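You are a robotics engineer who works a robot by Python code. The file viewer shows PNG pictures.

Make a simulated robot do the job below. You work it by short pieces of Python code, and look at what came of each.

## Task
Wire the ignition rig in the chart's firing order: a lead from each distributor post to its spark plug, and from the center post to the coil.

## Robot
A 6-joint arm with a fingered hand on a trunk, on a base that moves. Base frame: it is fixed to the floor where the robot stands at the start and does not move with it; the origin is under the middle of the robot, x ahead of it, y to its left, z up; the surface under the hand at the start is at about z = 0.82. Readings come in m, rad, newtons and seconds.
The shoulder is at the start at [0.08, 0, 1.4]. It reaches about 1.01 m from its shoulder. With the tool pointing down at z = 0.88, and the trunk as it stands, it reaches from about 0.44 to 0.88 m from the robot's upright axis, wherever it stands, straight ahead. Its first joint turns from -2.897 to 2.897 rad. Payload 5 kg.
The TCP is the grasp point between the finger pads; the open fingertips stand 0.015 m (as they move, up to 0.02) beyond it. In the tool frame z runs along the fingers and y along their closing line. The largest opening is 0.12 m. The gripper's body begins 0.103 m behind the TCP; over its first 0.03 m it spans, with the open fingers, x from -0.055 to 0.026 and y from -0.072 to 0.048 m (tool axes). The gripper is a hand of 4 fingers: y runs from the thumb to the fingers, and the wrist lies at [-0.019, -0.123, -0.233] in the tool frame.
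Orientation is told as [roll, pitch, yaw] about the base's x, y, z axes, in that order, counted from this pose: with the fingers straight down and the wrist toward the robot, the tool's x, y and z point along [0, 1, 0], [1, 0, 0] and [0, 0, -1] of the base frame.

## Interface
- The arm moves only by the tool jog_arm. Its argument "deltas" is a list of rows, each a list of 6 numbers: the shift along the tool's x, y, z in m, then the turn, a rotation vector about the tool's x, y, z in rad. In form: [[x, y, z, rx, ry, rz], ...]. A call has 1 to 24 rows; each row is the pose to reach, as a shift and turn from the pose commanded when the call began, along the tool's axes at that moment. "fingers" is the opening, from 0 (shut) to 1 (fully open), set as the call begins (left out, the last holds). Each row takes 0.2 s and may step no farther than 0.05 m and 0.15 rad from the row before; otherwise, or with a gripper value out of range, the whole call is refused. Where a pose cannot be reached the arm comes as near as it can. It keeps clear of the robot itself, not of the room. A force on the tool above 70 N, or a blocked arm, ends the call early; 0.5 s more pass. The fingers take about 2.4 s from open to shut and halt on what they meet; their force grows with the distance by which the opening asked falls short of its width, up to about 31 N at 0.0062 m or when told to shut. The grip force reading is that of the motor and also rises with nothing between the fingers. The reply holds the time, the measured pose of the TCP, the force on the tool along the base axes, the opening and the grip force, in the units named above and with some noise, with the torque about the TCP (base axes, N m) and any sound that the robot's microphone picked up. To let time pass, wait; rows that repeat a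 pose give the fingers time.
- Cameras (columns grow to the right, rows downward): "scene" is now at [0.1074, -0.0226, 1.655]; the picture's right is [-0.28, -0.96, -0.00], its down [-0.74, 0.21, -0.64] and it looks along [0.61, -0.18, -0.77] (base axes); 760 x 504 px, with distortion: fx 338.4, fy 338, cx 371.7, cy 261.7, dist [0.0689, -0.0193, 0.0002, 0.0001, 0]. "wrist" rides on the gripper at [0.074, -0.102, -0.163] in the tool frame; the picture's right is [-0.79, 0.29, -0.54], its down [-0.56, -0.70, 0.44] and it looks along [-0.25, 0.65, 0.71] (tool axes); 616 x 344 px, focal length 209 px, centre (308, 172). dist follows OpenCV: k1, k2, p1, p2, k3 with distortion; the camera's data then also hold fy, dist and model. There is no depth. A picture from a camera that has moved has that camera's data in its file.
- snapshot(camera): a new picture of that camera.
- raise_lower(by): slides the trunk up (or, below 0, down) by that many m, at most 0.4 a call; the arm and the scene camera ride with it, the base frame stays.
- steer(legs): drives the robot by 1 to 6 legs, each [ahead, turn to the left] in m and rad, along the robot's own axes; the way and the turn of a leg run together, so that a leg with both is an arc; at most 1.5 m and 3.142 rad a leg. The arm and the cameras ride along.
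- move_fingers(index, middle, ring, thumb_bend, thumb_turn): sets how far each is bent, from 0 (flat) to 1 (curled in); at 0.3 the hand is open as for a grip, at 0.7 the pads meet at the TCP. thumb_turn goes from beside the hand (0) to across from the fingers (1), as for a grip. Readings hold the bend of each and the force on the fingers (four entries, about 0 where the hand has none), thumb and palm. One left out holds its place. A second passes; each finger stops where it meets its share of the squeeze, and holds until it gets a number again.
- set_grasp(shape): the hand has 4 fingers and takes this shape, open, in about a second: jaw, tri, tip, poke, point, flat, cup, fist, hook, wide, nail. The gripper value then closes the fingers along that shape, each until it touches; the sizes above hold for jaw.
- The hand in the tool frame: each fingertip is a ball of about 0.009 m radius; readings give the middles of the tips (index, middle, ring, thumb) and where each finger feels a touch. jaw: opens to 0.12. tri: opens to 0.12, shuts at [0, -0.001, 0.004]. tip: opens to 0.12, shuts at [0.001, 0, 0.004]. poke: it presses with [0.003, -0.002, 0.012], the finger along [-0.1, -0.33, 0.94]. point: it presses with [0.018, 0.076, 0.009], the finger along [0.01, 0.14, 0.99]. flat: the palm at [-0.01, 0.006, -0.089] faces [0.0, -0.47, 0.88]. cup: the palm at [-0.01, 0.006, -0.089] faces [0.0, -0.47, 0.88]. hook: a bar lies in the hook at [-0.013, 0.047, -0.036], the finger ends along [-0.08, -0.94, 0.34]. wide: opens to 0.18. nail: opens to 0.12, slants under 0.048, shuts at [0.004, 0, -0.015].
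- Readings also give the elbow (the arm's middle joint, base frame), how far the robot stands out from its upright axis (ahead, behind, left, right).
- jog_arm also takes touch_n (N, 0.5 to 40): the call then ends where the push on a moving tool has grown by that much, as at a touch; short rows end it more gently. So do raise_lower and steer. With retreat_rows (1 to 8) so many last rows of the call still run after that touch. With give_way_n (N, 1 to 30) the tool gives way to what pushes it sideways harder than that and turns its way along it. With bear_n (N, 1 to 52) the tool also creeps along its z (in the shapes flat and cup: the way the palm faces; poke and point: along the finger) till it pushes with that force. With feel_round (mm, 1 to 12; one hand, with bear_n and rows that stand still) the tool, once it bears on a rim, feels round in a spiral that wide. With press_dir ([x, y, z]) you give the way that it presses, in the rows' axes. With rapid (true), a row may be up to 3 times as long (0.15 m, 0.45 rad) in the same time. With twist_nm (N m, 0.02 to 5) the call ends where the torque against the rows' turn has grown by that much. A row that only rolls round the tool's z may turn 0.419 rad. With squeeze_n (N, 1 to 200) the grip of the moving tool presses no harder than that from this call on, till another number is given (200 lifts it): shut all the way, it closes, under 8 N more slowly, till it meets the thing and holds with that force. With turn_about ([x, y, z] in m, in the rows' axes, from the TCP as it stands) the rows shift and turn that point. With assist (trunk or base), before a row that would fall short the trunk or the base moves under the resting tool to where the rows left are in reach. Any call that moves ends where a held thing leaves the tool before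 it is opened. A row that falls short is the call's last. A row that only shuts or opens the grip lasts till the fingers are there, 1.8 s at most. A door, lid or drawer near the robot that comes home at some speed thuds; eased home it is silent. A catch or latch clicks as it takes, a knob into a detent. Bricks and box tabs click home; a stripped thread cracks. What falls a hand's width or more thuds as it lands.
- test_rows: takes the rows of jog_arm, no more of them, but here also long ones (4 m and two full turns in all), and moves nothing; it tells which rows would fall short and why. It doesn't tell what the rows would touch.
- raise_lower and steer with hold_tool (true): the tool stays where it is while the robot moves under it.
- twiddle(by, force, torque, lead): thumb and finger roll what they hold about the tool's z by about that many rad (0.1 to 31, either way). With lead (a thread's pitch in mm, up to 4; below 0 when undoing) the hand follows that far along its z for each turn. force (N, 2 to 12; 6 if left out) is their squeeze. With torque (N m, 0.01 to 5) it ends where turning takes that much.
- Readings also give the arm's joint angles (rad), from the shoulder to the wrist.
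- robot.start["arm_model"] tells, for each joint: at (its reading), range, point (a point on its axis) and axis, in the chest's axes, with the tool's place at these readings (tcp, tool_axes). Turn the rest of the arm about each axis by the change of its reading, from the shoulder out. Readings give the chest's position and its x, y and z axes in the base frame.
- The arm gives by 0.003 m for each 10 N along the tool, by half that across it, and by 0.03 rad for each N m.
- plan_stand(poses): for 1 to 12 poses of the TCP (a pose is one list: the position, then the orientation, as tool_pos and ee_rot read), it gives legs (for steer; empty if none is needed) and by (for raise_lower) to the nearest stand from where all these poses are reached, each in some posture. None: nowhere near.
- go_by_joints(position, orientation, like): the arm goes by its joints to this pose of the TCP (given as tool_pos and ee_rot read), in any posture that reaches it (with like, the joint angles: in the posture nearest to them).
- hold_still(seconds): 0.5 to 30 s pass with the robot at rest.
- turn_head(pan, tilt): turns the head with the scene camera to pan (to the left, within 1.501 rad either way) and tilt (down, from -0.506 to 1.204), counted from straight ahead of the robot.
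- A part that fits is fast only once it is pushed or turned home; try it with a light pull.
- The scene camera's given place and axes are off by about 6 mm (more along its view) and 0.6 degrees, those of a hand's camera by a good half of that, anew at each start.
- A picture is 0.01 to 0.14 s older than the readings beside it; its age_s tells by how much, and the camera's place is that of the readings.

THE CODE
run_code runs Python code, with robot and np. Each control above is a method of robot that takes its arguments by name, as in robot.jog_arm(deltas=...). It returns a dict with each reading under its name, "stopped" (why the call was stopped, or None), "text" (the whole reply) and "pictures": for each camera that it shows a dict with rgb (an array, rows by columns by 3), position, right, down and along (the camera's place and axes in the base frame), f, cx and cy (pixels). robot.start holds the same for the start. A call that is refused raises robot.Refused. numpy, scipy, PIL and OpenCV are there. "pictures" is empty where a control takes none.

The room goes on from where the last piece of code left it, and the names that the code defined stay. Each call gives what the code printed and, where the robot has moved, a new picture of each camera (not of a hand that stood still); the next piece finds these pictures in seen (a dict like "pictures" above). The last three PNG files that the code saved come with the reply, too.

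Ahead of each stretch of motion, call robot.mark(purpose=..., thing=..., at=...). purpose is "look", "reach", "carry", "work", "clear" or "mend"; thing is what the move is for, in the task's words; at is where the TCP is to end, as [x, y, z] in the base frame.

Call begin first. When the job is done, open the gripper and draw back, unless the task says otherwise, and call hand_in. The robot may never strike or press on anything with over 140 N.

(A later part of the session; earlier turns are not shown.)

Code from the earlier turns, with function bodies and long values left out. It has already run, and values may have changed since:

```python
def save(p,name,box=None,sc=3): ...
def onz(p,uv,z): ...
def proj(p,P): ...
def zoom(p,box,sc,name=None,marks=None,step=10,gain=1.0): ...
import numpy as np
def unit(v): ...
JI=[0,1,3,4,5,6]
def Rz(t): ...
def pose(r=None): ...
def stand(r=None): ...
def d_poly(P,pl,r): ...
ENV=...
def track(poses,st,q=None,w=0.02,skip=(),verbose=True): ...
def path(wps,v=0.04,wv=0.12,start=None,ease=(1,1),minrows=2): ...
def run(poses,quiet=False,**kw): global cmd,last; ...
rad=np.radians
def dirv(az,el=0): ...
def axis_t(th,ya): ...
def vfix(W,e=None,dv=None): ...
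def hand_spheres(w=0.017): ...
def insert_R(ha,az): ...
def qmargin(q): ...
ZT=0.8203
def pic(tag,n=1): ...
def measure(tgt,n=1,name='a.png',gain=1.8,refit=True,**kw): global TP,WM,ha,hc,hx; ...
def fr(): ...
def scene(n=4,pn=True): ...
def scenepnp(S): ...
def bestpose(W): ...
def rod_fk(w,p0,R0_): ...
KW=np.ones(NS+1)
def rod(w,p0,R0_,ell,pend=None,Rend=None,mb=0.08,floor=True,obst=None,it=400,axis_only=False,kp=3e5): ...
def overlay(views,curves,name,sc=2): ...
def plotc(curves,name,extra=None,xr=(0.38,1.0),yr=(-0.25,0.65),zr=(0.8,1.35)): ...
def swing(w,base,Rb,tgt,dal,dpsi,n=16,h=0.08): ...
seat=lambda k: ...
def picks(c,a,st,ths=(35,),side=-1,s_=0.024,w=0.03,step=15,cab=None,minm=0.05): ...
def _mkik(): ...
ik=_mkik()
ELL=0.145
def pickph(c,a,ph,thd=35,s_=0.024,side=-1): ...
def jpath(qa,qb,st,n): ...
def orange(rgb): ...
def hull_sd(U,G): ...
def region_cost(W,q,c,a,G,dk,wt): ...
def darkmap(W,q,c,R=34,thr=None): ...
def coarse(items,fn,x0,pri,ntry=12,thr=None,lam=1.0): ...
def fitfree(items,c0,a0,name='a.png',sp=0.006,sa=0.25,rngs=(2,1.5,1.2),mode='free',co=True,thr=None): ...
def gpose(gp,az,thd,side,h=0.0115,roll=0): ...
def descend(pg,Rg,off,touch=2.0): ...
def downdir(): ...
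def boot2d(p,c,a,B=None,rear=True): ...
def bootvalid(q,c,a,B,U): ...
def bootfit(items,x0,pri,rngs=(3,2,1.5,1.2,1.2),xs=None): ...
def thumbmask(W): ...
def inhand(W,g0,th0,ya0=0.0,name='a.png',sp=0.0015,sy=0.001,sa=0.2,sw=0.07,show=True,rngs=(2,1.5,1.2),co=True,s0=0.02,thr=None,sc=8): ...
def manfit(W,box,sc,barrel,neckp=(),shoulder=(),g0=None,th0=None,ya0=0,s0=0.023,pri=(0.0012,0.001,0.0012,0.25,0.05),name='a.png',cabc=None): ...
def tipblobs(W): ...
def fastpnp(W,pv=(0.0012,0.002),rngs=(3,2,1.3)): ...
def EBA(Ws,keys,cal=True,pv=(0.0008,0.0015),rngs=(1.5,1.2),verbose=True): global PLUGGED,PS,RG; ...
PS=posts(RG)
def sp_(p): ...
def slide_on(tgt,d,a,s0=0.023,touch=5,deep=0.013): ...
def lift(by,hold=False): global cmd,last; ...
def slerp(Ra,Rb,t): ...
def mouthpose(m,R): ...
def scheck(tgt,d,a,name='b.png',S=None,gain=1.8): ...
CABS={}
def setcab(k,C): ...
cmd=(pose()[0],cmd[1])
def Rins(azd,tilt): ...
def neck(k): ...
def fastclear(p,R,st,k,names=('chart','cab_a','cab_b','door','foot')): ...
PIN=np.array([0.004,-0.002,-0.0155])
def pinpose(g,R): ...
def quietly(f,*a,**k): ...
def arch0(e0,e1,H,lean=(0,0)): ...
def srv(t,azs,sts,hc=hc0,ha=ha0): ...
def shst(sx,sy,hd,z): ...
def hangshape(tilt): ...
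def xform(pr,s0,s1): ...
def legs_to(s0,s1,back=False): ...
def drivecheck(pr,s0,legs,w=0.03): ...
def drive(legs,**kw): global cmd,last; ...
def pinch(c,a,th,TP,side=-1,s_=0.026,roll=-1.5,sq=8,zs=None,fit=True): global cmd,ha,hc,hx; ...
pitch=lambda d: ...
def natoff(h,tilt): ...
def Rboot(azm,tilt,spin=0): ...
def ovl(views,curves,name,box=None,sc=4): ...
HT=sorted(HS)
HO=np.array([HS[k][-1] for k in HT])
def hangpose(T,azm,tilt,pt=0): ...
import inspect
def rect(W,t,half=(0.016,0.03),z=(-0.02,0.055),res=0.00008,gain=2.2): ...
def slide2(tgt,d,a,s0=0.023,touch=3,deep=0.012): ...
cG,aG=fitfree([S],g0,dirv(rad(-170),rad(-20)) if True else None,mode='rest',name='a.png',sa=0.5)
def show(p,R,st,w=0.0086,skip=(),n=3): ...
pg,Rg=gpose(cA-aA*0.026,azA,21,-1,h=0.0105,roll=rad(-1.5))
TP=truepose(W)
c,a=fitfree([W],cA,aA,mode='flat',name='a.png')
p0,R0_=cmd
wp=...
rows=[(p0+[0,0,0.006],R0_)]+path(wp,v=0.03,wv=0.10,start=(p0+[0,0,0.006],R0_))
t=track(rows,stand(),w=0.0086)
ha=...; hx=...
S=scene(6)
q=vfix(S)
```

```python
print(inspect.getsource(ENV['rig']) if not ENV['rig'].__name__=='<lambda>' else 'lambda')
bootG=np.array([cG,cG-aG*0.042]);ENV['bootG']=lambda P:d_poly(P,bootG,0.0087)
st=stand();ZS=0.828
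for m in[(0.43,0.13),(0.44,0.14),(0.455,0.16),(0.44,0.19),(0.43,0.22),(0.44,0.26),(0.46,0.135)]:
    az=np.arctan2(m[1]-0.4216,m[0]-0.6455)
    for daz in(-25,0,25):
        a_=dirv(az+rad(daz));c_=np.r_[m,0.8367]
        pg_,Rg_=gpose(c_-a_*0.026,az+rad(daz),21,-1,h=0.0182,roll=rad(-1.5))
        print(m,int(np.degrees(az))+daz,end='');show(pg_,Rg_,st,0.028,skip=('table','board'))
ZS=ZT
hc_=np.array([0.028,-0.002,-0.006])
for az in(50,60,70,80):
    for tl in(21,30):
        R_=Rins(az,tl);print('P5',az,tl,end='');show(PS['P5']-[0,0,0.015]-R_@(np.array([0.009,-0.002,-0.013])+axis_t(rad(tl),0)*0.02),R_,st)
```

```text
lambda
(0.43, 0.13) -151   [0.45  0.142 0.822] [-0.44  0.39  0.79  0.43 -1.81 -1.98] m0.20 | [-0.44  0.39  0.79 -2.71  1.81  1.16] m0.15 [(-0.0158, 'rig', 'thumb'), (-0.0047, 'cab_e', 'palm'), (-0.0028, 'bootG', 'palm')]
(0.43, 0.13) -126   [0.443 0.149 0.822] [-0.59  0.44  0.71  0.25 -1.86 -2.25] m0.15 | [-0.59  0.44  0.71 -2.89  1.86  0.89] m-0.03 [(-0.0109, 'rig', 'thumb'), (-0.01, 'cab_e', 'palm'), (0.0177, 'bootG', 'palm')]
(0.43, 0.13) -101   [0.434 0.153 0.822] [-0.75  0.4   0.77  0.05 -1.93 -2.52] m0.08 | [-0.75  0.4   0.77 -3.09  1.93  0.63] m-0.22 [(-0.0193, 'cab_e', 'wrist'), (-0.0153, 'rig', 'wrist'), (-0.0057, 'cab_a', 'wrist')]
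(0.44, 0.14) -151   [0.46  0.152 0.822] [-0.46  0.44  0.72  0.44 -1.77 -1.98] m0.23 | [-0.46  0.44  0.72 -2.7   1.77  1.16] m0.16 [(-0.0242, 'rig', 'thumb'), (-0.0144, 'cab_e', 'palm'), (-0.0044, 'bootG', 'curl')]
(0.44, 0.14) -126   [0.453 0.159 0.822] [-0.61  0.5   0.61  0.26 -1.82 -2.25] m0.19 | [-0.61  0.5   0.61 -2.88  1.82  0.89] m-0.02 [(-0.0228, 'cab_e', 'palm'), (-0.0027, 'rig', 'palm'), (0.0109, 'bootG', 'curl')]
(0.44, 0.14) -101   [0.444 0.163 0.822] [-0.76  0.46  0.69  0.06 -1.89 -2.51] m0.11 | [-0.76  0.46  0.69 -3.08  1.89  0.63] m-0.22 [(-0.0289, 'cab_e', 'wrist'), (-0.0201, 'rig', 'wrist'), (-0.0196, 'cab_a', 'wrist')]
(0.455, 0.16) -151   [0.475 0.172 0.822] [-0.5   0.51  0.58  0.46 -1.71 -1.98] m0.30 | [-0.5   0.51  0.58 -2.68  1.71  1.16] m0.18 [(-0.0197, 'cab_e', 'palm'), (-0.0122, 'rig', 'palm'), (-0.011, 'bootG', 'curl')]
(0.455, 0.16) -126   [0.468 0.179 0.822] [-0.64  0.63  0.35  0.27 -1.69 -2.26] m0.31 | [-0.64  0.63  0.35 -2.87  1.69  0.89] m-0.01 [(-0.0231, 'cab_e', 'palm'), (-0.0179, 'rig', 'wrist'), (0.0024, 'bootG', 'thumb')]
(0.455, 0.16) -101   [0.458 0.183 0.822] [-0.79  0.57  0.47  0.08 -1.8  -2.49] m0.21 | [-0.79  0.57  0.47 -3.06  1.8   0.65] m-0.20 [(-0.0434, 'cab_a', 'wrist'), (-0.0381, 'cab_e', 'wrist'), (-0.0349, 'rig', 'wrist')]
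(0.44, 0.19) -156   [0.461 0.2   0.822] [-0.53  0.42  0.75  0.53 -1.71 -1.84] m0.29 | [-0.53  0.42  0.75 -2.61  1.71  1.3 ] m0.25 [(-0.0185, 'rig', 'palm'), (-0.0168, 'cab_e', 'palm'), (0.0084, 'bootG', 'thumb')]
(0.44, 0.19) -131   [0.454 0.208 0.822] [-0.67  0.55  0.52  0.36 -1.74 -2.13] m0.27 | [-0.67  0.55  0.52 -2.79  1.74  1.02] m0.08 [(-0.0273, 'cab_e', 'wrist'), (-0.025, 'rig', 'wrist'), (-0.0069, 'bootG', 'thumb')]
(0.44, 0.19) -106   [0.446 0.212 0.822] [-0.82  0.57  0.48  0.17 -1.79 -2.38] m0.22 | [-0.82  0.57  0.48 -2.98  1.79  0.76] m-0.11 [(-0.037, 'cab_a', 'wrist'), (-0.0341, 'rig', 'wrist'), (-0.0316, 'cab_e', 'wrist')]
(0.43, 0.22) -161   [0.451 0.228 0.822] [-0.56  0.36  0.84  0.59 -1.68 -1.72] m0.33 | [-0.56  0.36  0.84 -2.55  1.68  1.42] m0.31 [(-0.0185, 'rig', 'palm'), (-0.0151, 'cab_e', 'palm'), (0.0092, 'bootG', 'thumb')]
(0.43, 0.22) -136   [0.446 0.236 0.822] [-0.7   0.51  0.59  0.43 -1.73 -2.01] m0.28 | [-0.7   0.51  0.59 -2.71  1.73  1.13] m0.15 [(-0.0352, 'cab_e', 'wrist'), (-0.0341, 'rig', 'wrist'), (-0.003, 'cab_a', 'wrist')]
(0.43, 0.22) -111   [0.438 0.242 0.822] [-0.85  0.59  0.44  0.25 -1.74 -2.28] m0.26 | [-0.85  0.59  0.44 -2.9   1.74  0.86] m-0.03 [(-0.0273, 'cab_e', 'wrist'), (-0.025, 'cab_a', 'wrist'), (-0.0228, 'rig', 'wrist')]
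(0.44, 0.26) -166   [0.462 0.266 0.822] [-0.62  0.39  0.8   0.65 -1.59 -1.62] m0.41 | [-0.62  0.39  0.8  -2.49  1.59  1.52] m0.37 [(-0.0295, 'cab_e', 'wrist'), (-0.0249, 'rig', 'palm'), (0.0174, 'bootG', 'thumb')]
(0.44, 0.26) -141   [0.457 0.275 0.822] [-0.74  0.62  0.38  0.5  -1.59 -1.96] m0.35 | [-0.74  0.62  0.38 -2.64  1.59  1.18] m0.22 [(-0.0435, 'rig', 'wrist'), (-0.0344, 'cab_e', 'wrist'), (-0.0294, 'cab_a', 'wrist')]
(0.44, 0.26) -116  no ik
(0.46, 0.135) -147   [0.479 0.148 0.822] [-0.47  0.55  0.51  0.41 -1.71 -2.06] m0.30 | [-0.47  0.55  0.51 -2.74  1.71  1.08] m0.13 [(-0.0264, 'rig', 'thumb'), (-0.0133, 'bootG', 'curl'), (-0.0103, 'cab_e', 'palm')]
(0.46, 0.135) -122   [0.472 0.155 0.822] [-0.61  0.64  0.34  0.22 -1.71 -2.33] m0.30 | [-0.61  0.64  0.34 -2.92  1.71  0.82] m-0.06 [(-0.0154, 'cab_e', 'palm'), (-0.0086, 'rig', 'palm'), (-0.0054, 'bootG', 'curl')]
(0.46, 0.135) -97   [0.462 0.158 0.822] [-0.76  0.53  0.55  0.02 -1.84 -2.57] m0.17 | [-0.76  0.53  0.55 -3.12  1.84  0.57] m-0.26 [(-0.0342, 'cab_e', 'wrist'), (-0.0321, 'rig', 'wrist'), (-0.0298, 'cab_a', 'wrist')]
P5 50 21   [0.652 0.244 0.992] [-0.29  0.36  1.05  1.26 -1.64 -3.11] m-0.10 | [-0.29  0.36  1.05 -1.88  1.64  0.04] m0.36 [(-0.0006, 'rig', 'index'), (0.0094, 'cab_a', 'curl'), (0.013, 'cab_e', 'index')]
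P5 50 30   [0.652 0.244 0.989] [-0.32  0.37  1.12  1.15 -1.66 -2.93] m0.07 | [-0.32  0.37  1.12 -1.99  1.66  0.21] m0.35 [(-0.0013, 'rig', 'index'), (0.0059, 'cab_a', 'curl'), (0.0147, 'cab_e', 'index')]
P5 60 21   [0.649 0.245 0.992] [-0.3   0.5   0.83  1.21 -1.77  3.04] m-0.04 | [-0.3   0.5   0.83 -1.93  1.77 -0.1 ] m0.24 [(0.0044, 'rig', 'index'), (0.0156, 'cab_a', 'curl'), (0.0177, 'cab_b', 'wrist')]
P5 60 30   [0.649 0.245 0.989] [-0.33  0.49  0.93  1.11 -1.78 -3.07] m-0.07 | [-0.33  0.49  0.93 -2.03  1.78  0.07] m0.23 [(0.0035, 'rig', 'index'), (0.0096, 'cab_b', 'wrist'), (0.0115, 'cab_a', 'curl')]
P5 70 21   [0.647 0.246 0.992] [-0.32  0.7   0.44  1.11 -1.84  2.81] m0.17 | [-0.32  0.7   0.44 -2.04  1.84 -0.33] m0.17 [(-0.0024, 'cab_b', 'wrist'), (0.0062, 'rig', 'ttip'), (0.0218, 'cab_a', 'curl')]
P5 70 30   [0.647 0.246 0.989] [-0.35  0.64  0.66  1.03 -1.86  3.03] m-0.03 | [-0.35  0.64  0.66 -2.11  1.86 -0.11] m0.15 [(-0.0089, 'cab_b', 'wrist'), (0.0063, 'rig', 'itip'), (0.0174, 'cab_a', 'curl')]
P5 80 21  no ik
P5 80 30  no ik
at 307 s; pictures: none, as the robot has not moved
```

```python
PC=np.array([0.0035,-0.002,-0.0135])
def hside(th,side): return np.array([-side*np.cos(rad(th)),0,np.sin(rad(th))])
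def seatpose(k,az,th,side,s_=0.026,dz=None):
    h=hside(th,side);R_=insert_R(h,rad(az));dz=(-0.018 if k[0]=='S' else -0.015) if dz is None else dz
    return PS[k]+[0,0,dz]-R_@(PC+h*s_),R_
def parts(p,R,st,w=0.0086,names=('rig',),n=4):
    S_,N=hand_spheres(w);P=p+S_[:,:3]@R.T;out={}
    for nm in names:
        dd=ENV[nm](P)-S_[:,3]
        for x,y in zip(dd,N): out[nm+':'+y]=min(out.get(nm+':'+y,9),x)
    return [(k,round(float(v)*1000)) for k,v in sorted(out.items(),key=lambda x:x[1])[:n]]
def sol(p,R,st): return ' | '.join('%s m%.2f'%(np.round(x[0][JI],2),qmargin(x[0])) for x in ik(p,R,st,False))
for th in(21,35):
    for az in(40,55,70,85,100,115):
        p,R=seatpose('P5',az,th,1);print('P5 +1',th,az,sol(p,R,st),parts(p,R,st,names=('rig','cab_a','cab_b'),n=5))
print(np.round(CABS['b'][::5],3));print(np.round(CABS['a'][::5],3))
```

```text
P5 +1 21 40 [-0.79 -0.13  1.54 -1.17 -0.35  2.59] m0.14 | [-0.79 -0.13  1.54  1.97  0.35 -0.55] m0.14 [('rig:thumb', -10), ('rig:curl', 3), ('cab_a:thumb', 5), ('rig:ttip', 6), ('rig:itip', 9)]
P5 +1 21 55 [-0.59 -0.12  1.53  0.77 -0.18  0.54] m0.15 | [-0.59 -0.12  1.53 -2.37  0.18 -2.6 ] m0.15 [('rig:thumb', -1), ('rig:ttip', 6), ('rig:itip', 9), ('rig:curl', 11), ('cab_a:thumb', 12)]
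P5 +1 21 70 [-0.42 -0.05  1.45  1.29 -0.56 -0.07] m0.22 | [-0.42 -0.05  1.45 -1.85  0.56  3.07] m-0.07 [('rig:ttip', 6), ('rig:thumb', 8), ('rig:itip', 9), ('rig:index', 13), ('rig:curl', 13)]
P5 +1 21 85 [-0.32  0.08  1.3   1.35 -0.9  -0.24] m0.35 | [-0.32  0.08  1.3  -1.8   0.9   2.91] m0.10 [('rig:thumb', 5), ('rig:ttip', 6), ('rig:itip', 9), ('cab_b:palm', 13), ('rig:index', 13)]
P5 +1 21 100 [-0.27  0.25  1.08  1.35 -1.19 -0.37] m0.52 | [-0.27  0.25  1.08 -1.79  1.19  2.77] m0.23 [('cab_b:palm', 2), ('rig:thumb', 5), ('rig:ttip', 6), ('rig:itip', 9), ('rig:index', 13)]
P5 +1 21 115 [-0.26  0.47  0.73  1.32 -1.41 -0.56] m0.60 | [-0.26  0.47  0.73 -1.82  1.41  2.58] m0.43 [('cab_b:palm', -16), ('cab_b:wrist', -7), ('rig:ttip', 6), ('rig:thumb', 6), ('rig:itip', 9)]
P5 +1 35 40 [-0.81 -0.11  1.66 -0.69 -0.61  1.96] m0.16 | [-0.81 -0.11  1.66  2.46  0.61 -1.18] m0.16 [('rig:thumb', -11), ('cab_a:thumb', 2), ('rig:curl', 6), ('rig:ttip', 7), ('rig:itip', 9)]
P5 +1 35 55 [-0.64 -0.11  1.67  0.04 -0.46  1.13] m0.16 | [-0.64 -0.11  1.67 -3.1   0.46 -2.01] m-0.24 [('rig:thumb', -2), ('rig:ttip', 7), ('rig:itip', 9), ('cab_a:thumb', 9), ('rig:index', 14)]
P5 +1 35 70 [-0.48 -0.05  1.61  0.71 -0.62  0.35] m0.22 | [-0.48 -0.05  1.61 -2.44  0.62 -2.79] m0.22 [('rig:ttip', 7), ('rig:thumb', 9), ('rig:itip', 9), ('rig:index', 14), ('rig:curl', 17)]
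P5 +1 35 85 [-0.37  0.05  1.49  0.97 -0.89 -0.02] m0.32 | [-0.37  0.05  1.49 -2.17  0.89  3.12] m-0.12 [('rig:ttip', 7), ('rig:thumb', 8), ('rig:itip', 9), ('rig:index', 14), ('rig:curl', 17)]
P5 +1 35 100 [-0.31  0.19  1.31  1.08 -1.15 -0.25] m0.46 | [-0.31  0.19  1.31 -2.06  1.15  2.89] m0.11 [('rig:ttip', 7), ('cab_b:palm', 7), ('rig:thumb', 7), ('rig:itip', 9), ('rig:index', 14)]
P5 +1 35 115 [-0.3   0.36  1.06  1.11 -1.36 -0.45] m0.63 | [-0.3   0.36  1.06 -2.03  1.36  2.69] m0.31 [('cab_b:palm', -10), ('cab_b:wrist', 5), ('rig:ttip', 7), ('rig:thumb', 8), ('rig:itip', 9)]
[[0.646 0.106 0.932]
 [0.656 0.102 0.966]
 [0.673 0.102 1.   ]
 [0.685 0.111 1.034]
 [0.686 0.128 1.066]
 [0.681 0.144 1.1  ]
 [0.673 0.164 1.127]
 [0.665 0.195 1.135]
 [0.664 0.223 1.122]
 [0.672 0.241 1.094]
 [0.681 0.254 1.064]
 [0.668 0.261 1.036]]
[[0.611 0.263 1.016]
 [0.638 0.271 1.1  ]
 [0.715 0.247 1.168]
 [0.757 0.222 1.095]]
at 307 s; pictures: none, as the robot has not moved
```

```python
p,R=pose();an=R@ha;gn=p+R@PIN
print('axis',an,'azm %.0f tilt %.0f'%(np.degrees(np.arctan2(an[1],an[0])),np.degrees(np.arccos(-an[2]))),gn)
tl=np.degrees(np.arccos(-an[2]));print('pred off/drop',np.interp(tl,HT,HO[:,0]),np.interp(tl,HT,HO[:,1]))
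ZS=0.828
for m in[(0.425,0.15),(0.435,0.15),(0.435,0.165),(0.45,0.15),(0.425,0.175),(0.45,0.17)]:
    for az in(-130,-142):
        for th in(21,10):
            a_=dirv(rad(az));c_=np.r_[m,0.8367]
            pg_,Rg_=gpose(c_-a_*0.026,rad(az),th,-1,h=0.0182,roll=rad(-1.5))
            print(m,az,th,sol(pg_,Rg_,st).split('|')[-1],parts(pg_,Rg_,st,0.028,names=('rig','cab_e','bootG')))
ZS=ZT
```

```text
axis [ 0.4185  0.839  -0.3479] azm 63 tilt 70 [0.5454 0.2884 1.2034]
pred off/drop 0.17246349311887615 -0.38159127958060796
(0.425, 0.15) -130 21  [-0.61  0.43  0.72 -2.83  1.85  0.97] m0.03 [('cab_e:palm', -15), ('cab_e:wrist', -3), ('rig:palm', 0), ('rig:thumb', 6)]
(0.425, 0.15) -130 10  [-0.56  0.3   0.98 -2.76  1.86  0.88] m0.10 [('cab_e:palm', 3), ('rig:thumb', 4), ('rig:palm', 17), ('cab_e:wrist', 18)]
(0.425, 0.15) -142 21  [-0.54  0.41  0.77 -2.75  1.82  1.1 ] m0.11 [('cab_e:palm', -13), ('rig:thumb', -6), ('rig:palm', -4), ('bootG:curl', 11)]
(0.425, 0.15) -142 10  [-0.49  0.27  1.03 -2.68  1.82  1.01] m0.18 [('rig:thumb', -7), ('cab_e:palm', 4), ('rig:palm', 9), ('bootG:curl', 15)]
(0.435, 0.15) -130 21  [-0.61  0.48  0.65 -2.84  1.82  0.95] m0.02 [('cab_e:palm', -22), ('rig:palm', -6), ('cab_e:wrist', -1), ('rig:wrist', 1)]
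(0.435, 0.15) -130 10  [-0.56  0.33  0.94 -2.76  1.85  0.87] m0.10 [('cab_e:palm', -4), ('rig:thumb', 4), ('rig:palm', 12), ('cab_e:wrist', 17)]
(0.435, 0.15) -142 21  [-0.54  0.45  0.7  -2.75  1.8   1.08] m0.11 [('cab_e:palm', -22), ('rig:palm', -12), ('rig:thumb', -6), ('bootG:curl', 1)]
(0.435, 0.15) -142 10  [-0.49  0.3   0.98 -2.68  1.81  1.  ] m0.18 [('rig:thumb', -7), ('cab_e:palm', -4), ('rig:palm', 3), ('bootG:curl', 5)]
(0.435, 0.165) -130 21  [-0.64  0.49  0.62 -2.82  1.8   0.98] m0.04 [('cab_e:palm', -15), ('cab_e:wrist', -15), ('rig:wrist', -9), ('rig:palm', -7)]
(0.435, 0.165) -130 10  [-0.59  0.34  0.92 -2.74  1.83  0.89] m0.12 [('cab_e:palm', -9), ('cab_e:wrist', 3), ('rig:palm', 8), ('rig:curl', 16)]
(0.435, 0.165) -142 21  [-0.57  0.46  0.68 -2.73  1.78  1.11] m0.13 [('rig:palm', -15), ('cab_e:palm', -14), ('rig:curl', 5), ('cab_e:wrist', 7)]
(0.435, 0.165) -142 10  [-0.52  0.31  0.98 -2.67  1.79  1.03] m0.19 [('cab_e:palm', -9), ('rig:palm', -2), ('rig:thumb', 8), ('bootG:curl', 10)]
(0.45, 0.15) -130 21  [-0.6   0.56  0.49 -2.85  1.75  0.93] m0.02 [('rig:palm', -12), ('cab_e:palm', -11), ('rig:wrist', -5), ('bootG:curl', 2)]
(0.45, 0.15) -130 10  [-0.55  0.39  0.85 -2.77  1.82  0.85] m0.10 [('cab_e:palm', -13), ('rig:palm', 0), ('bootG:curl', 4), ('rig:thumb', 4)]
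(0.45, 0.15) -142 21  [-0.53  0.53  0.56 -2.76  1.74  1.06] m0.10 [('bootG:curl', -12), ('rig:palm', -12), ('cab_e:palm', -9), ('rig:thumb', -6)]
(0.45, 0.15) -142 10  [-0.49  0.35  0.91 -2.69  1.78  0.99] m0.18 [('cab_e:palm', -14), ('bootG:curl', -9), ('rig:thumb', -7), ('rig:palm', -1)]
(0.425, 0.175) -130 21  [-0.66  0.46  0.69 -2.8   1.82  1.01] m0.06 [('cab_e:wrist', -26), ('rig:wrist', -13), ('cab_e:palm', -13), ('rig:palm', 0)]
(0.425, 0.175) -130 10  [-0.61  0.31  0.97 -2.73  1.84  0.92] m0.13 [('cab_e:palm', -9), ('cab_e:wrist', -3), ('rig:palm', 14), ('bootG:thumb', 16)]
(0.425, 0.175) -142 21  [-0.59  0.42  0.75 -2.72  1.8   1.14] m0.14 [('cab_e:palm', -17), ('rig:palm', -8), ('cab_e:wrist', -5), ('rig:wrist', 5)]
(0.425, 0.175) -142 10  [-0.55  0.28  1.02 -2.66  1.79  1.06] m0.21 [('cab_e:palm', -8), ('rig:palm', 6), ('cab_e:wrist', 12), ('rig:curl', 15)]
(0.45, 0.17) -130 21  [-0.64  0.59  0.44 -2.82  1.72  0.95] m0.04 [('cab_e:palm', -21), ('rig:wrist', -18), ('rig:palm', -14), ('cab_e:wrist', -10)]
(0.45, 0.17) -130 10  [-0.59  0.4   0.84 -2.74  1.8   0.89] m0.12 [('cab_e:palm', -21), ('rig:palm', -1), ('cab_e:wrist', 0), ('rig:curl', 3)]
(0.45, 0.17) -142 21  [-0.57  0.54  0.54 -2.74  1.72  1.08] m0.13 [('cab_e:palm', -19), ('rig:palm', -19), ('rig:curl', -10), ('rig:wrist', -2)]
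(0.45, 0.17) -142 10  [-0.53  0.36  0.9  -2.67  1.76  1.03] m0.19 [('cab_e:palm', -19), ('rig:palm', -6), ('rig:curl', -1), ('bootG:curl', 4)]
at 307 s; pictures: none, as the robot has not moved
```

```python
p0,Rk=cmd;g0=p0+Rk@PIN
R1=Rz(rad(-14))@Rk
w1=pinpose(g0+[-0.002,0.003,0.018],slerp(Rk,R1,0.25));w2=pinpose(g0+[-0.003,0.012,0.024],R1)
rows=path([w1,w2],v=0.012,wv=0.05)
t=track(rows,st,w=0.0086)
if t['margin']>0.08:
    r=run(rows)
    S=scene(4);scenepnp(S);q=vfix(S)
    zoom(S,(310,290,440,440),7,'b.png',step=10,gain=1.5,marks=proj(q,np.array([[0.435,0.16,0.82],[0.435,0.16,0.85]])))
```

```text
rows 8 joint margin 0.22 (7, 5) max dq 0.04 end q [-1.39  0.25  0.    1.96 -1.35 -1.79  0.7 ] 
 clear [(0.1113, 'cab_a', 'index', 0), (0.1409, 'cab_b', 'itip', 0), (0.1932, 'rig', 'ttip', 0), (0.1986, 'cab_e', 'ttip', 0), (0.3187, 'bootG', 'thumb', 0), (0.3514, 'table', 'fore', 6)]
t 311.7 stop None pos [0.5496 0.2884 1.2193] err [-0.1 -0.3  1.1] [-0.001  0.    -0.005] F [0.4, -0.5, 0.1] w 0.0092 gf 20.9
   {'touch': [[0.0042, 0.0056, -0.0144], None, None, [0.0027, -0.0092, -0.0157]], "joints allow a turn about the tool's z of": [0.524, -1.571]}
at 312 s; pictures: scene, wrist, b.png
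```

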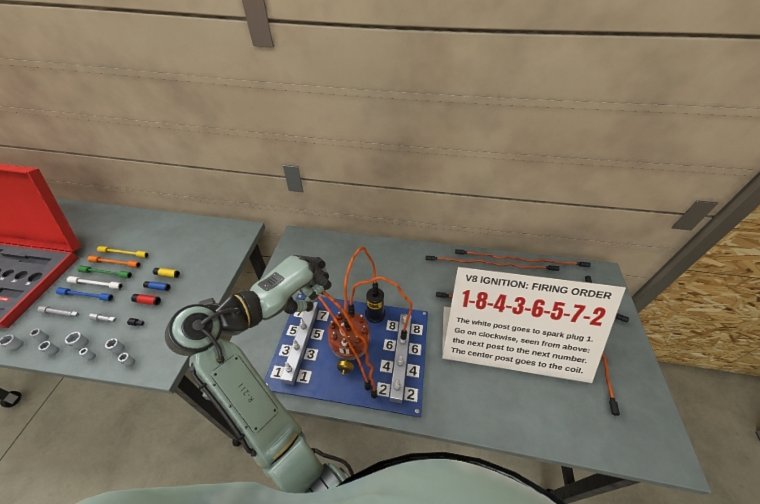

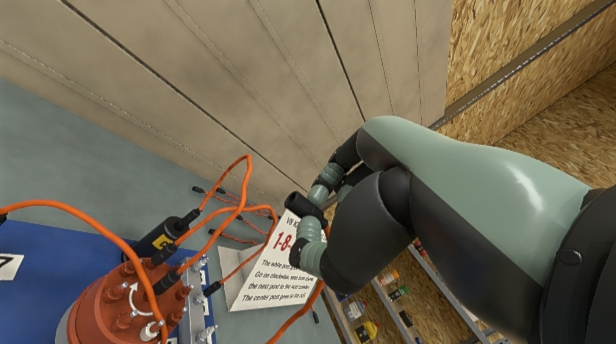

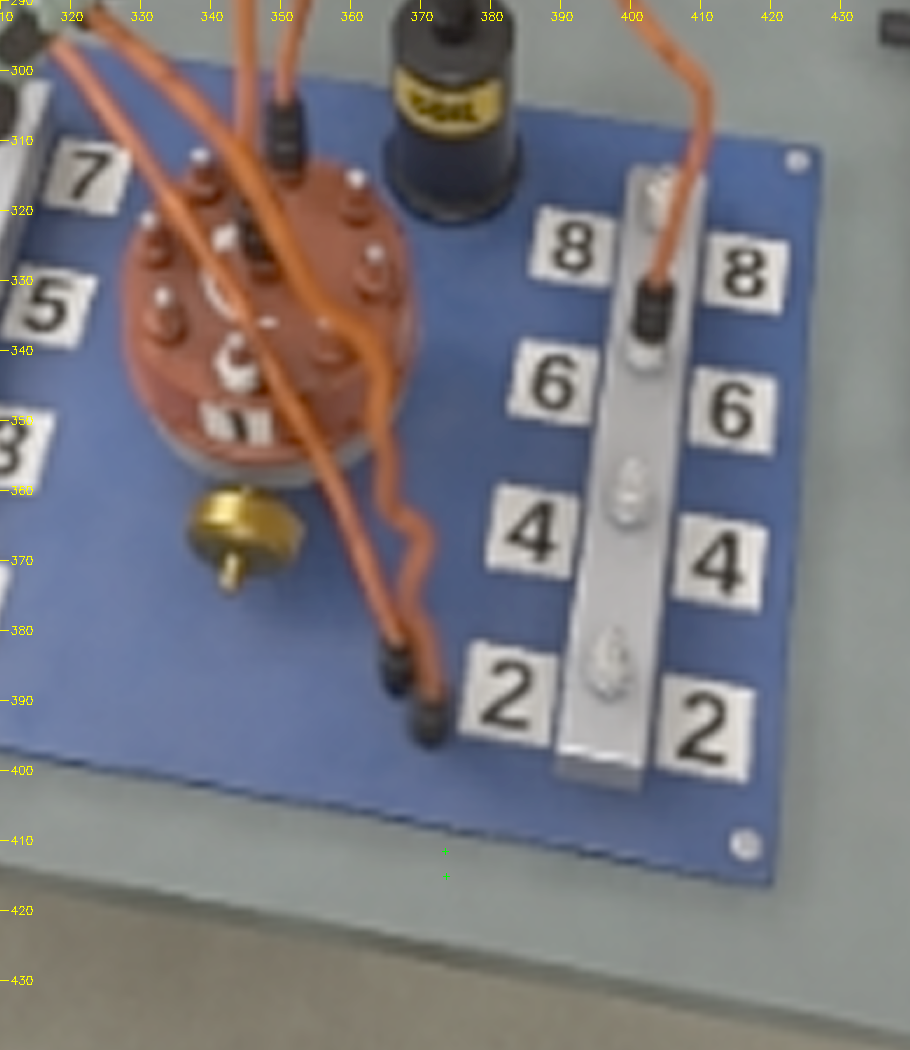

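```python
W=pic('hangA',3);print(bestpose(W)[1]);hc,ha,hx=inhand(W,hx[:3],hx[3],hx[4],name='a.png',sa=0.3)
p,R=pose();an=R@ha;gn=p+R@PIN
print('azm %.0f tilt %.0f'%(np.degrees(np.arctan2(an[1],an[0])),np.degrees(np.arccos(-an[2]))),gn)
for z in(0.83,0.85,0.87): print(z,onz(q,np.array([[371.5,394.]]),z))
print(KW.shape,ELL)
```

```text
97
inhand pt [  9.7  -1.6 -13.5] th -13.9 yaw -0.7 sd [0.22 0.37 0.53] [0.7 0.6] mouth [ 29.1  -1.8 -18.3] n 45 1 rms 0.11
azm 64 tilt 86 [0.5447 0.3    1.2294]
0.83 [[0.4862 0.1748 0.83  ]]
0.85 [[0.4792 0.1735 0.85  ]]
0.87 [[0.4723 0.1721 0.87  ]]
(17,) 0.145
at 315 s; pictures: a.png
```

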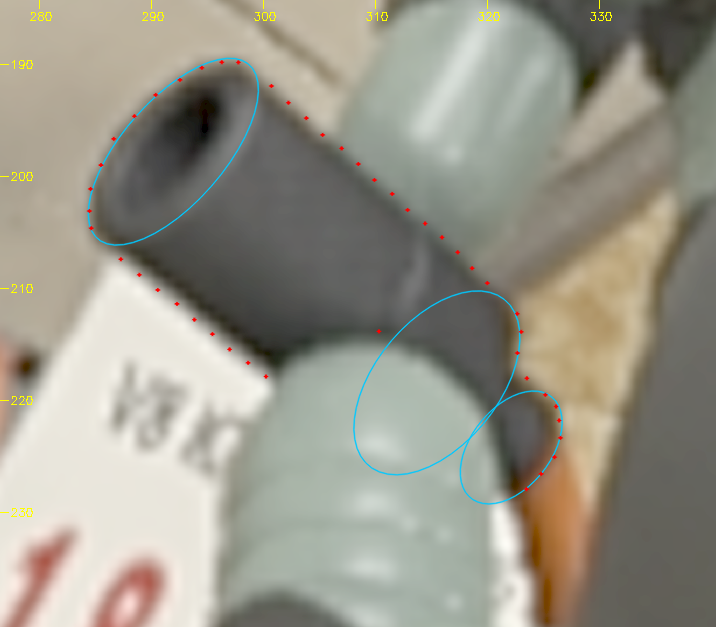

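```python
def info(p,R):
    an=R@ha;f=R[:,2]
    return 'boot azm %.0f tilt %.0f | fingers az %.0f down %.0f'%(np.degrees(np.arctan2(an[1],an[0])),np.degrees(np.arccos(-an[2])),np.degrees(np.arctan2(f[1],f[0])),np.degrees(np.arcsin(-f[2])))
print(info(*cmd),sol(*cmd,st))
for T,azm,tilt,spin in[((0.44,0.16,0.85),56,70,70),((0.435,0.16,0.85),52,55,90),((0.435,0.16,0.84),52,55,105),((0.435,0.16,0.82),50,45,110),((0.435,0.16,0.80),50,35,120)]:
    p,R=hangpose(T,azm,tilt,spin);print(T,np.round(p,3),info(p,R),sol(p,R,st))
for g,az,tl in[((0.59,0.35,1.08),-5,10),((0.625,0.40,1.0),-5,10),((0.6455,0.4216,0.95),-10,10),((0.6455,0.4216,0.915),-10,10),((0.6455,0.4216,0.915),-25,10),((0.6455,0.4216,0.915),-35,10),((0.6455,0.4216,0.915),-25,3)]:
    p,R=pinpose(g,Rins(az,tl));print(g,az,tl,sol(p,R,st),parts(p,R,st,names=('rig','board','cab_e')))
```

```text
boot azm 65 tilt 86 | fingers az -54 down 52 [-1.39  0.25  1.96 -1.35 -1.79  0.7 ] m0.22 | [-1.39  0.25  1.96  1.79  1.79 -2.44] m0.22
(0.44, 0.16, 0.85) [0.543 0.288 1.232] boot azm 57 tilt 70 | fingers az -54 down 14 [-1.45  0.15  1.62 -1.94 -1.61  0.91] m0.40 | [-1.45  0.15  1.62  1.2   1.61 -2.24] m0.40
(0.435, 0.16, 0.85) [0.556 0.292 1.213] boot azm 53 tilt 55 | fingers az -49 down -7 [-1.37  0.07  1.44 -2.23 -1.44  0.99] m0.34 | [-1.37  0.07  1.44  0.91  1.44 -2.15] m0.34
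(0.435, 0.16, 0.84) [0.557 0.295 1.206] boot azm 53 tilt 55 | fingers az -41 down -20 [-1.27  0.03  1.33 -2.52 -1.4   1.26] m0.30 | [-1.27  0.03  1.33  0.62  1.4  -1.88] m0.30
(0.435, 0.16, 0.82) [0.568 0.298 1.171] boot azm 51 tilt 45 | fingers az -36 down -23 [-1.21  0.01  1.25 -2.62 -1.31  1.27] m0.24 | [-1.21  0.01  1.25  0.52  1.31 -1.87] m0.28
(0.435, 0.16, 0.8) [0.572 0.305 1.135] boot azm 51 tilt 35 | fingers az -23 down -28 [-1.09 -0.04  1.21 -2.89 -1.18  1.43] m-0.03 | [-1.09 -0.04  1.21  0.25  1.18 -1.71] m0.23
(0.59, 0.35, 1.08) -5 10 [-1.02 -0.17  1.83 -0.05 -0.24 -1.41] m0.10 | [-1.02 -0.17  1.83  3.09  0.24  1.73] m-0.23 [('cab_e:ttip', 68), ('cab_e:thumb', 68), ('cab_e:itip', 72), ('cab_e:index', 75)]
(0.625, 0.4, 1.0) -5 10 [-1.08  0.    1.43 -1.6  -0.07  0.15] m0.27 | [-1.08  0.    1.43  1.54  0.07 -2.99] m0.01 [('cab_e:thumb', 28), ('cab_e:ttip', 39), ('rig:thumb', 41), ('cab_e:itip', 53)]
(0.6455, 0.4216, 0.95) -10 10 [-1.14  0.14  1.1  -2.25 -0.29  0.84] m0.41 | [-1.14  0.14  1.1   0.89  0.29 -2.3 ] m0.41 [('rig:thumb', 35), ('rig:itip', 37), ('rig:ttip', 37), ('rig:index', 38)]
(0.6455, 0.4216, 0.915) -10 10 [-1.14  0.2   0.9  -2.52 -0.39  1.13] m0.34 | [-1.14  0.2   0.9   0.62  0.39 -2.02] m0.47 [('rig:thumb', 2), ('rig:ttip', 3), ('rig:itip', 4), ('rig:index', 9)]
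(0.6455, 0.4216, 0.915) -25 10 [-1.27  0.32  0.73 -2.03 -0.69  0.78] m0.59 | [-1.27  0.32  0.73  1.11  0.69 -2.36] m0.59 [('rig:thumb', -1), ('rig:cam', 0), ('rig:ttip', 3), ('rig:itip', 4)]
(0.6455, 0.4216, 0.915) -35 10 [-1.33  0.48  0.45 -1.93 -0.92  0.82] m0.41 | [-1.33  0.48  0.45  1.21  0.92 -2.32] m0.41 [('rig:thumb', 0), ('rig:cam', 0), ('rig:ttip', 3), ('rig:itip', 4)]
(0.6455, 0.4216, 0.915) -25 3 [-1.28  0.42  0.44 -2.26 -0.87  0.97] m0.41 | [-1.28  0.42  0.44  0.88  0.87 -2.17] m0.41 [('rig:thumb', -9), ('rig:cam', -7), ('board:cam', 2), ('rig:palm', 3)]
at 315 s; pictures: none, as the robot has not moved
```

```python
w1=hangpose((0.445,0.162,0.85),57,70,68);w2=hangpose((0.435,0.158,0.845),52,55,88)
w3=pinpose((0.572,0.322,1.15),Rins(-38,3)@np.eye(3));w3=(w3[0],slerp(w2[1],Rins(-30,10),0.45));w3=pinpose((0.572,0.322,1.15),w3[1])
w4=pinpose((0.607,0.368,1.07),Rins(-24,8));w5=pinpose((0.640,0.416,0.985),Rins(-16,11));w6=pinpose((0.6475,0.421,0.952),Rins(-15,12))
rows=path([w1,w2,w3,w4,w5,w6],v=0.024,wv=0.11)
t=track(rows,st,w=0.0086)
print([info(*w) for w in(w2,w3,w4)])
k=int(np.argmin([np.linalg.norm(p-w4[0]) for p,R in rows]));print(k,len(rows))
if t['margin']>0.08:
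    r=run(rows[:k]);r=run(rows[k:],squeeze_n=14);fr()
    W=pic('x',1);hc,ha,hx=inhand(W,hx[:3],0.0,hx[4],name=None,sa=0.5)
    d,a=measure('S5',3)
```

```text
rows 28 joint margin 0.21 (18, 1) max dq 0.18 end q [-1.18  0.16  0.    1.11 -1.91 -0.36  0.55] 
 clear [(0.0329, 'cab_e', 'thumb', 23), (0.0385, 'rig', 'thumb', 27), (0.0646, 'cab_a', 'thumb', 20), (0.0658, 'board', 'cam', 27), (0.0725, 'table', 'cam', 27), (0.0978, 'cab_b', 'thumb', 22)]
['boot azm 53 tilt 55 | fingers az -50 down -6', 'boot azm 76 tilt 32 | fingers az -39 down -1', 'boot azm 158 tilt 22 | fingers az -24 down 8']
20 28
t 319.9 stop None pos [0.6124 0.3487 1.0966] err [-0.3 -0.9  2.9] [-0.004 -0.004 -0.007] F [-0.1, 0.5, -0.9] w 0.009 gf 21.2
   {'touch': [[0.0052, 0.0064, -0.0131], None, None, [0.0042, -0.0091, -0.0152]], "joints allow a turn about the tool's z of": [1.745, -3.142]}
t 322.0 stop None pos [0.6642 0.421  0.9549] err [0.7 2.2 2.2] [ 0.005 -0.002  0.   ] F [0.5, -0.2, 0.2] w 0.009 gf 14.0
   {'touch': [[0.0036, 0.0059, -0.0149], None, None, [0.0031, -0.0117, -0.0163]], "joints allow a turn about the tool's z of": [0.0, 0.0]}
  fingers [14.6, 0.1, 0.0, 0.0, 14.7, 0.0] [0.006, 0.012, -0.0148] [0.004, -0.0182, -0.0158] [[0.0036, 0.0059, -0.0149], None, None, [0.0031, -0.0117, -0.0163]]
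inhand pt [ 10.3  -1.7 -13.5] th -17.0 yaw 3.4 sd [0.21 0.32 0.47] [0.5 0.5] mouth [ 29.4  -0.5 -19.4] n 42 7 rms 0.13
inhand pt [ 10.2  -1.5 -13.1] th -15.4 yaw 3.7 sd [0.21 0.31 0.45] [0.5 0.5] mouth [ 29.4  -0.2 -18.4] n 42 7 rms 0.11
pnp 113 0.27 true-cmd [0.6 2.  4.5] | mouth-tip mm [-4.9  5.2 24.9] axis [-0.43  0.18 -0.89] tilt 27.7
at 325 s; pictures: scene, wrist, a.png
```

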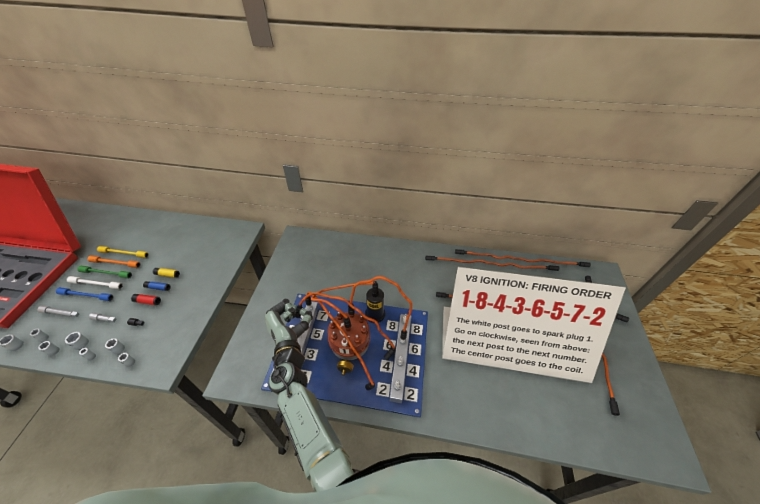

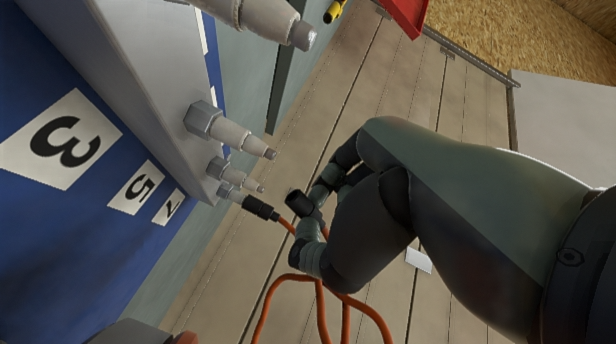

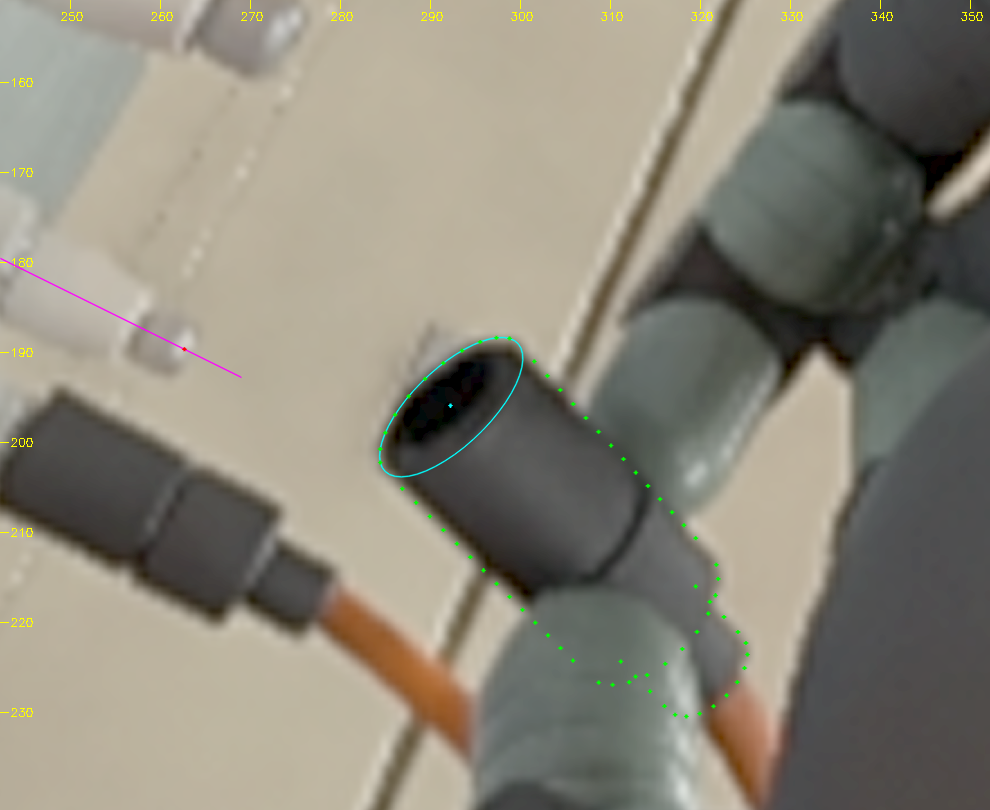

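```python
S=scene(8);print(scenepnp(S));q=vfix(S)
zoom(S,(270,240,440,420),6,'b.png',step=10,gain=1.5)
save(WM,'a.png',box=(180,180,460,344),sc=4)
```

```text
(313, 0.1717672670755232)
at 328 s; pictures: b.png, a.png
```

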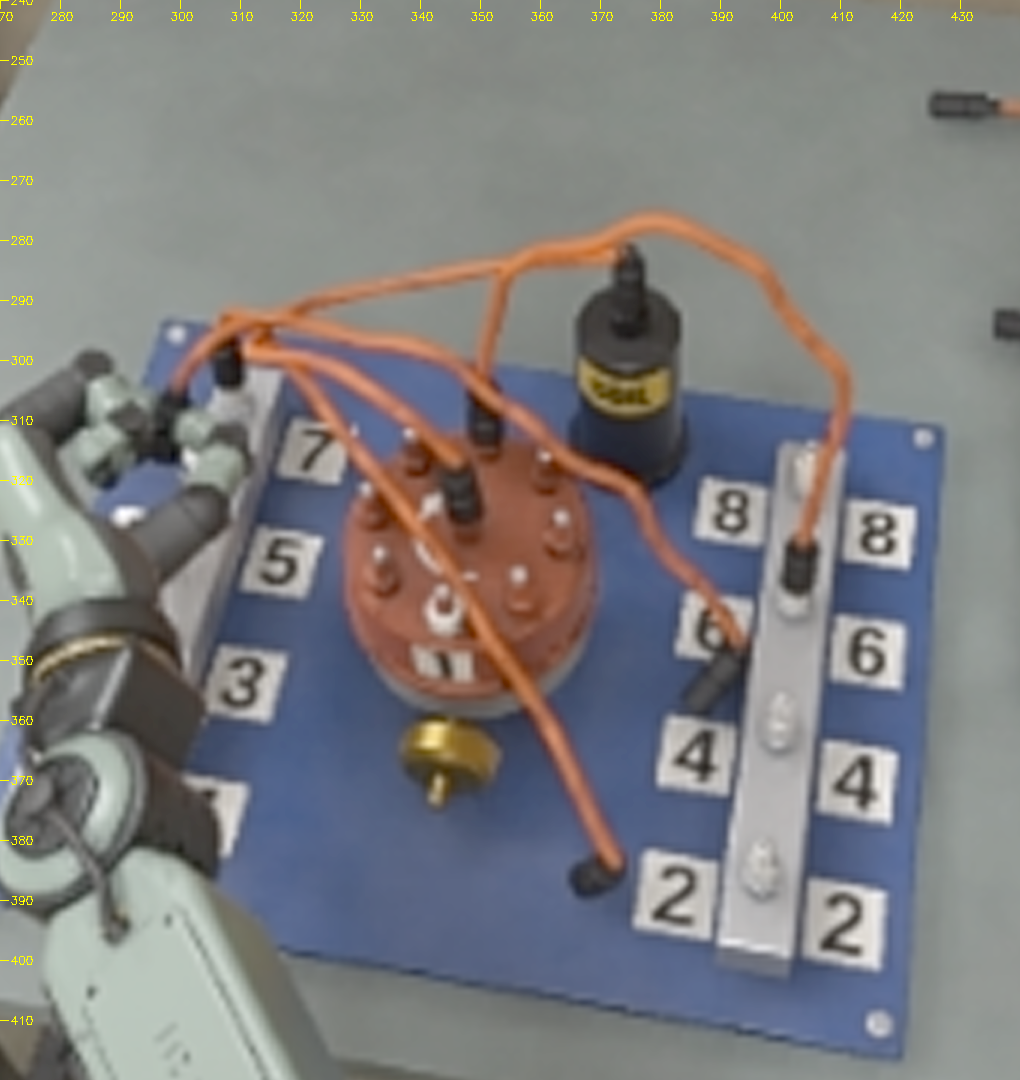

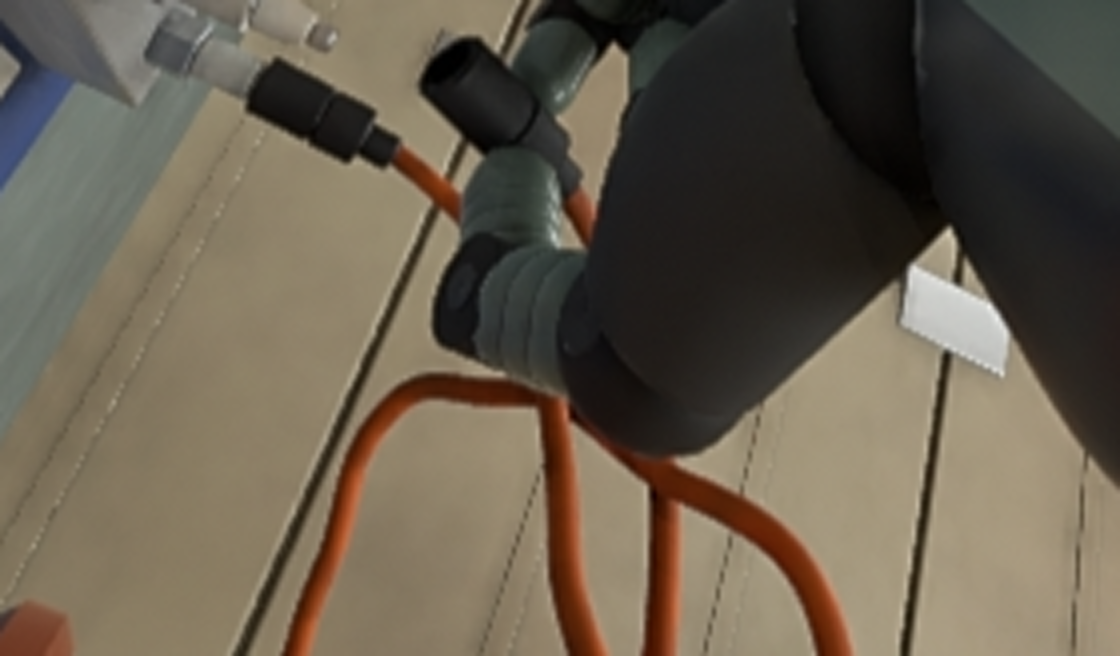

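```python
p0,Rk=cmd;f=unit(Rk[:,2]*[1,1,0])
b=p0-d
w=[(b+f*0.0145+[0,0,0.012],Rk),(b+f*0.0145+[0,0,0.0],Rk),(b+f*0.0135+[0,0,-0.0075],Rk)]
rows=path(w,v=0.009,ease=(1,0))+[(b+f*x+[0,0,-0.0075],Rk) for x in(0.0095,0.0055,0.0015,-0.002,-0.0035)]
t=track(rows,st,w=0.0086)
robot.mark(purpose="mend",thing="swivel the lead's boot upright against spark plug 5",at=list(map(float,rows[-1][0])))
r=run(rows,touch_n=7);fr()
W=pic('x',1);hc,ha,hx=inhand(W,hx[:3],rad(15),hx[4],name=None,sa=0.5)
d,a=measure('S5',1)
```

```text
rows 12 joint margin 0.45 (2, 1) max dq 0.08 end q [-1.17  0.21  0.    0.94 -2.2  -0.41  0.85] 
 clear [(0.0068, 'rig', 'itip', 11), (0.0329, 'cab_e', 'itip', 4), (0.0334, 'board', 'cam', 6), (0.0401, 'table', 'cam', 6), (0.1143, 'cab_a', 'wrist', 3), (0.12, 'cab_b', 'thumb', 2)]
t 331.3 stop None pos [0.6682 0.4147 0.923 ] err [3.2 0.2 2.7] [ 0.001 -0.004 -0.002] F [4.8, -0.7, 3.6] w 0.0076 gf 13.7
   {'touch': [[0.0052, 0.0059, -0.0123], None, None, [0.0034, -0.0104, -0.0138]], "joints allow a turn about the tool's z of": [0.349, 0.0]}
  fingers [11.3, 0.0, 0.1, 0.0, 11.5, 0.0] [0.005, 0.0115, -0.014] [0.0026, -0.0169, -0.0168] [[0.0052, 0.0059, -0.0123], None, None, [0.0034, -0.0104, -0.0138]]
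inhand pt [ 11.9  -5.9 -12.5] th 45.0 yaw -1.4 sd [0.35 0.48 0.72] [1.7 1.1] mouth [26.1 -6.4  1.6] n 27 2 rms 0.51
inhand pt [ 11.4  -8.9 -15.4] th 41.1 yaw 1.6 sd [0.42 0.53 0.83] [2.2 1.3] mouth [26.4 -8.3 -2.3] n 24 1 rms 0.74
pnp 98 0.24 true-cmd [2.1 1.6 4.2] | mouth-tip mm [ 12.  -11.5  -8.2] axis [ 0.48 -0.1  -0.87] tilt 29.3
at 332 s; pictures: scene, wrist, a.png
```

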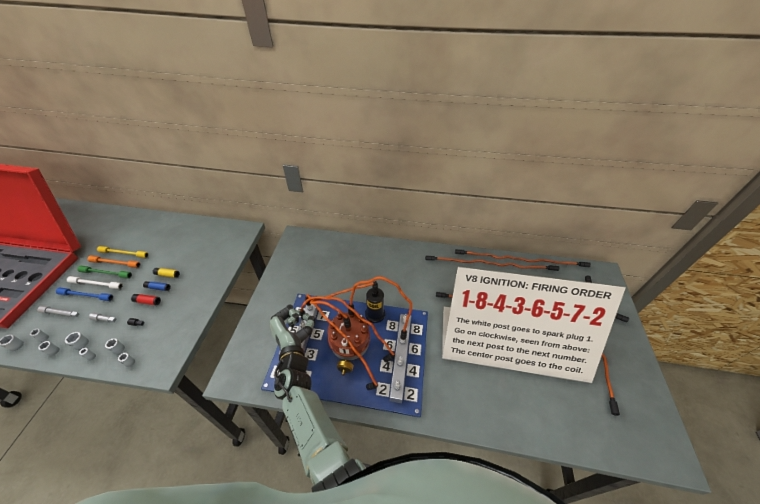

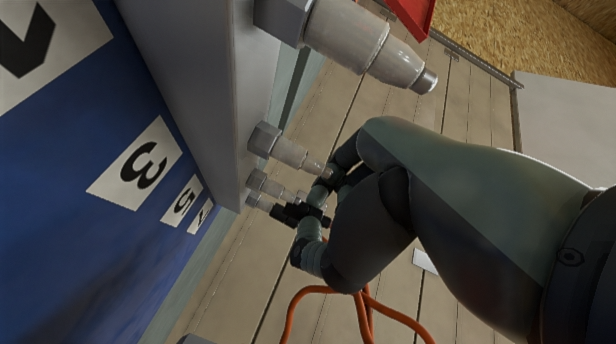

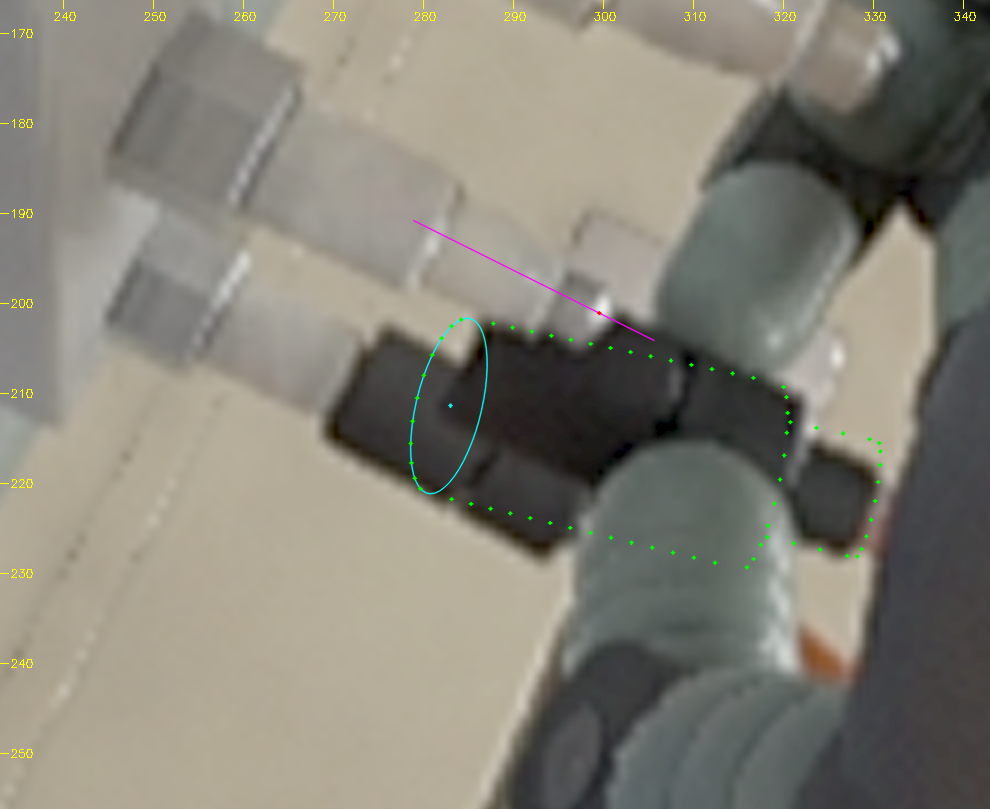

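```python
p0,Rk=cmd
rows=[(p0+f*0.004+[0,0,0.002],Rk),(p0+f*0.005+[0,0,0.010],Rk),(p0+f*0.003+[0,0,0.022],Rk),(p0+[0,0,0.030],Rk)]
robot.mark(purpose="mend",thing="lift the lead to lay its free end in front of the rig",at=[0.556,0.292,1.21])
r=run(rows);fr()
W=pic('x',3);hc,ha,hx=inhand(W,[0.009,-0.002,-0.012],rad(20),0,name='a.png',sa=0.3)
S=seen['scene'] if False else scene(4);scenepnp(S);zoom(S,(270,240,440,420),6,'b.png',step=10,gain=1.5);None
```

```text
t 332.9 stop None pos [0.665  0.4155 0.9529] err [-0.   1.   2.6] [ 0.003  0.002 -0.001] F [-0.6, 0.3, 0.0] w 0.0079 gf 13.5
   {'touch': [[0.0049, 0.0055, -0.0139], None, None, [0.0028, -0.0104, -0.0164]], "joints allow a turn about the tool's z of": [0.0, 0.0]}
  fingers [12.4, 0.0, 0.0, 0.0, 12.1, 0.0] [0.005, 0.0115, -0.014] [0.0027, -0.0171, -0.0167] [[0.0049, 0.0055, -0.0139], None, None, [0.0028, -0.0104, -0.0164]]
inhand pt [  8.9  -1.4 -10.4] th 4.4 yaw -1.1 sd [0.19 0.29 0.45] [0.7 0.5] mouth [28.9 -1.8 -8.9] n 44 9 rms 0.17
at 333 s; pictures: scene, wrist, a.png, b.png
```

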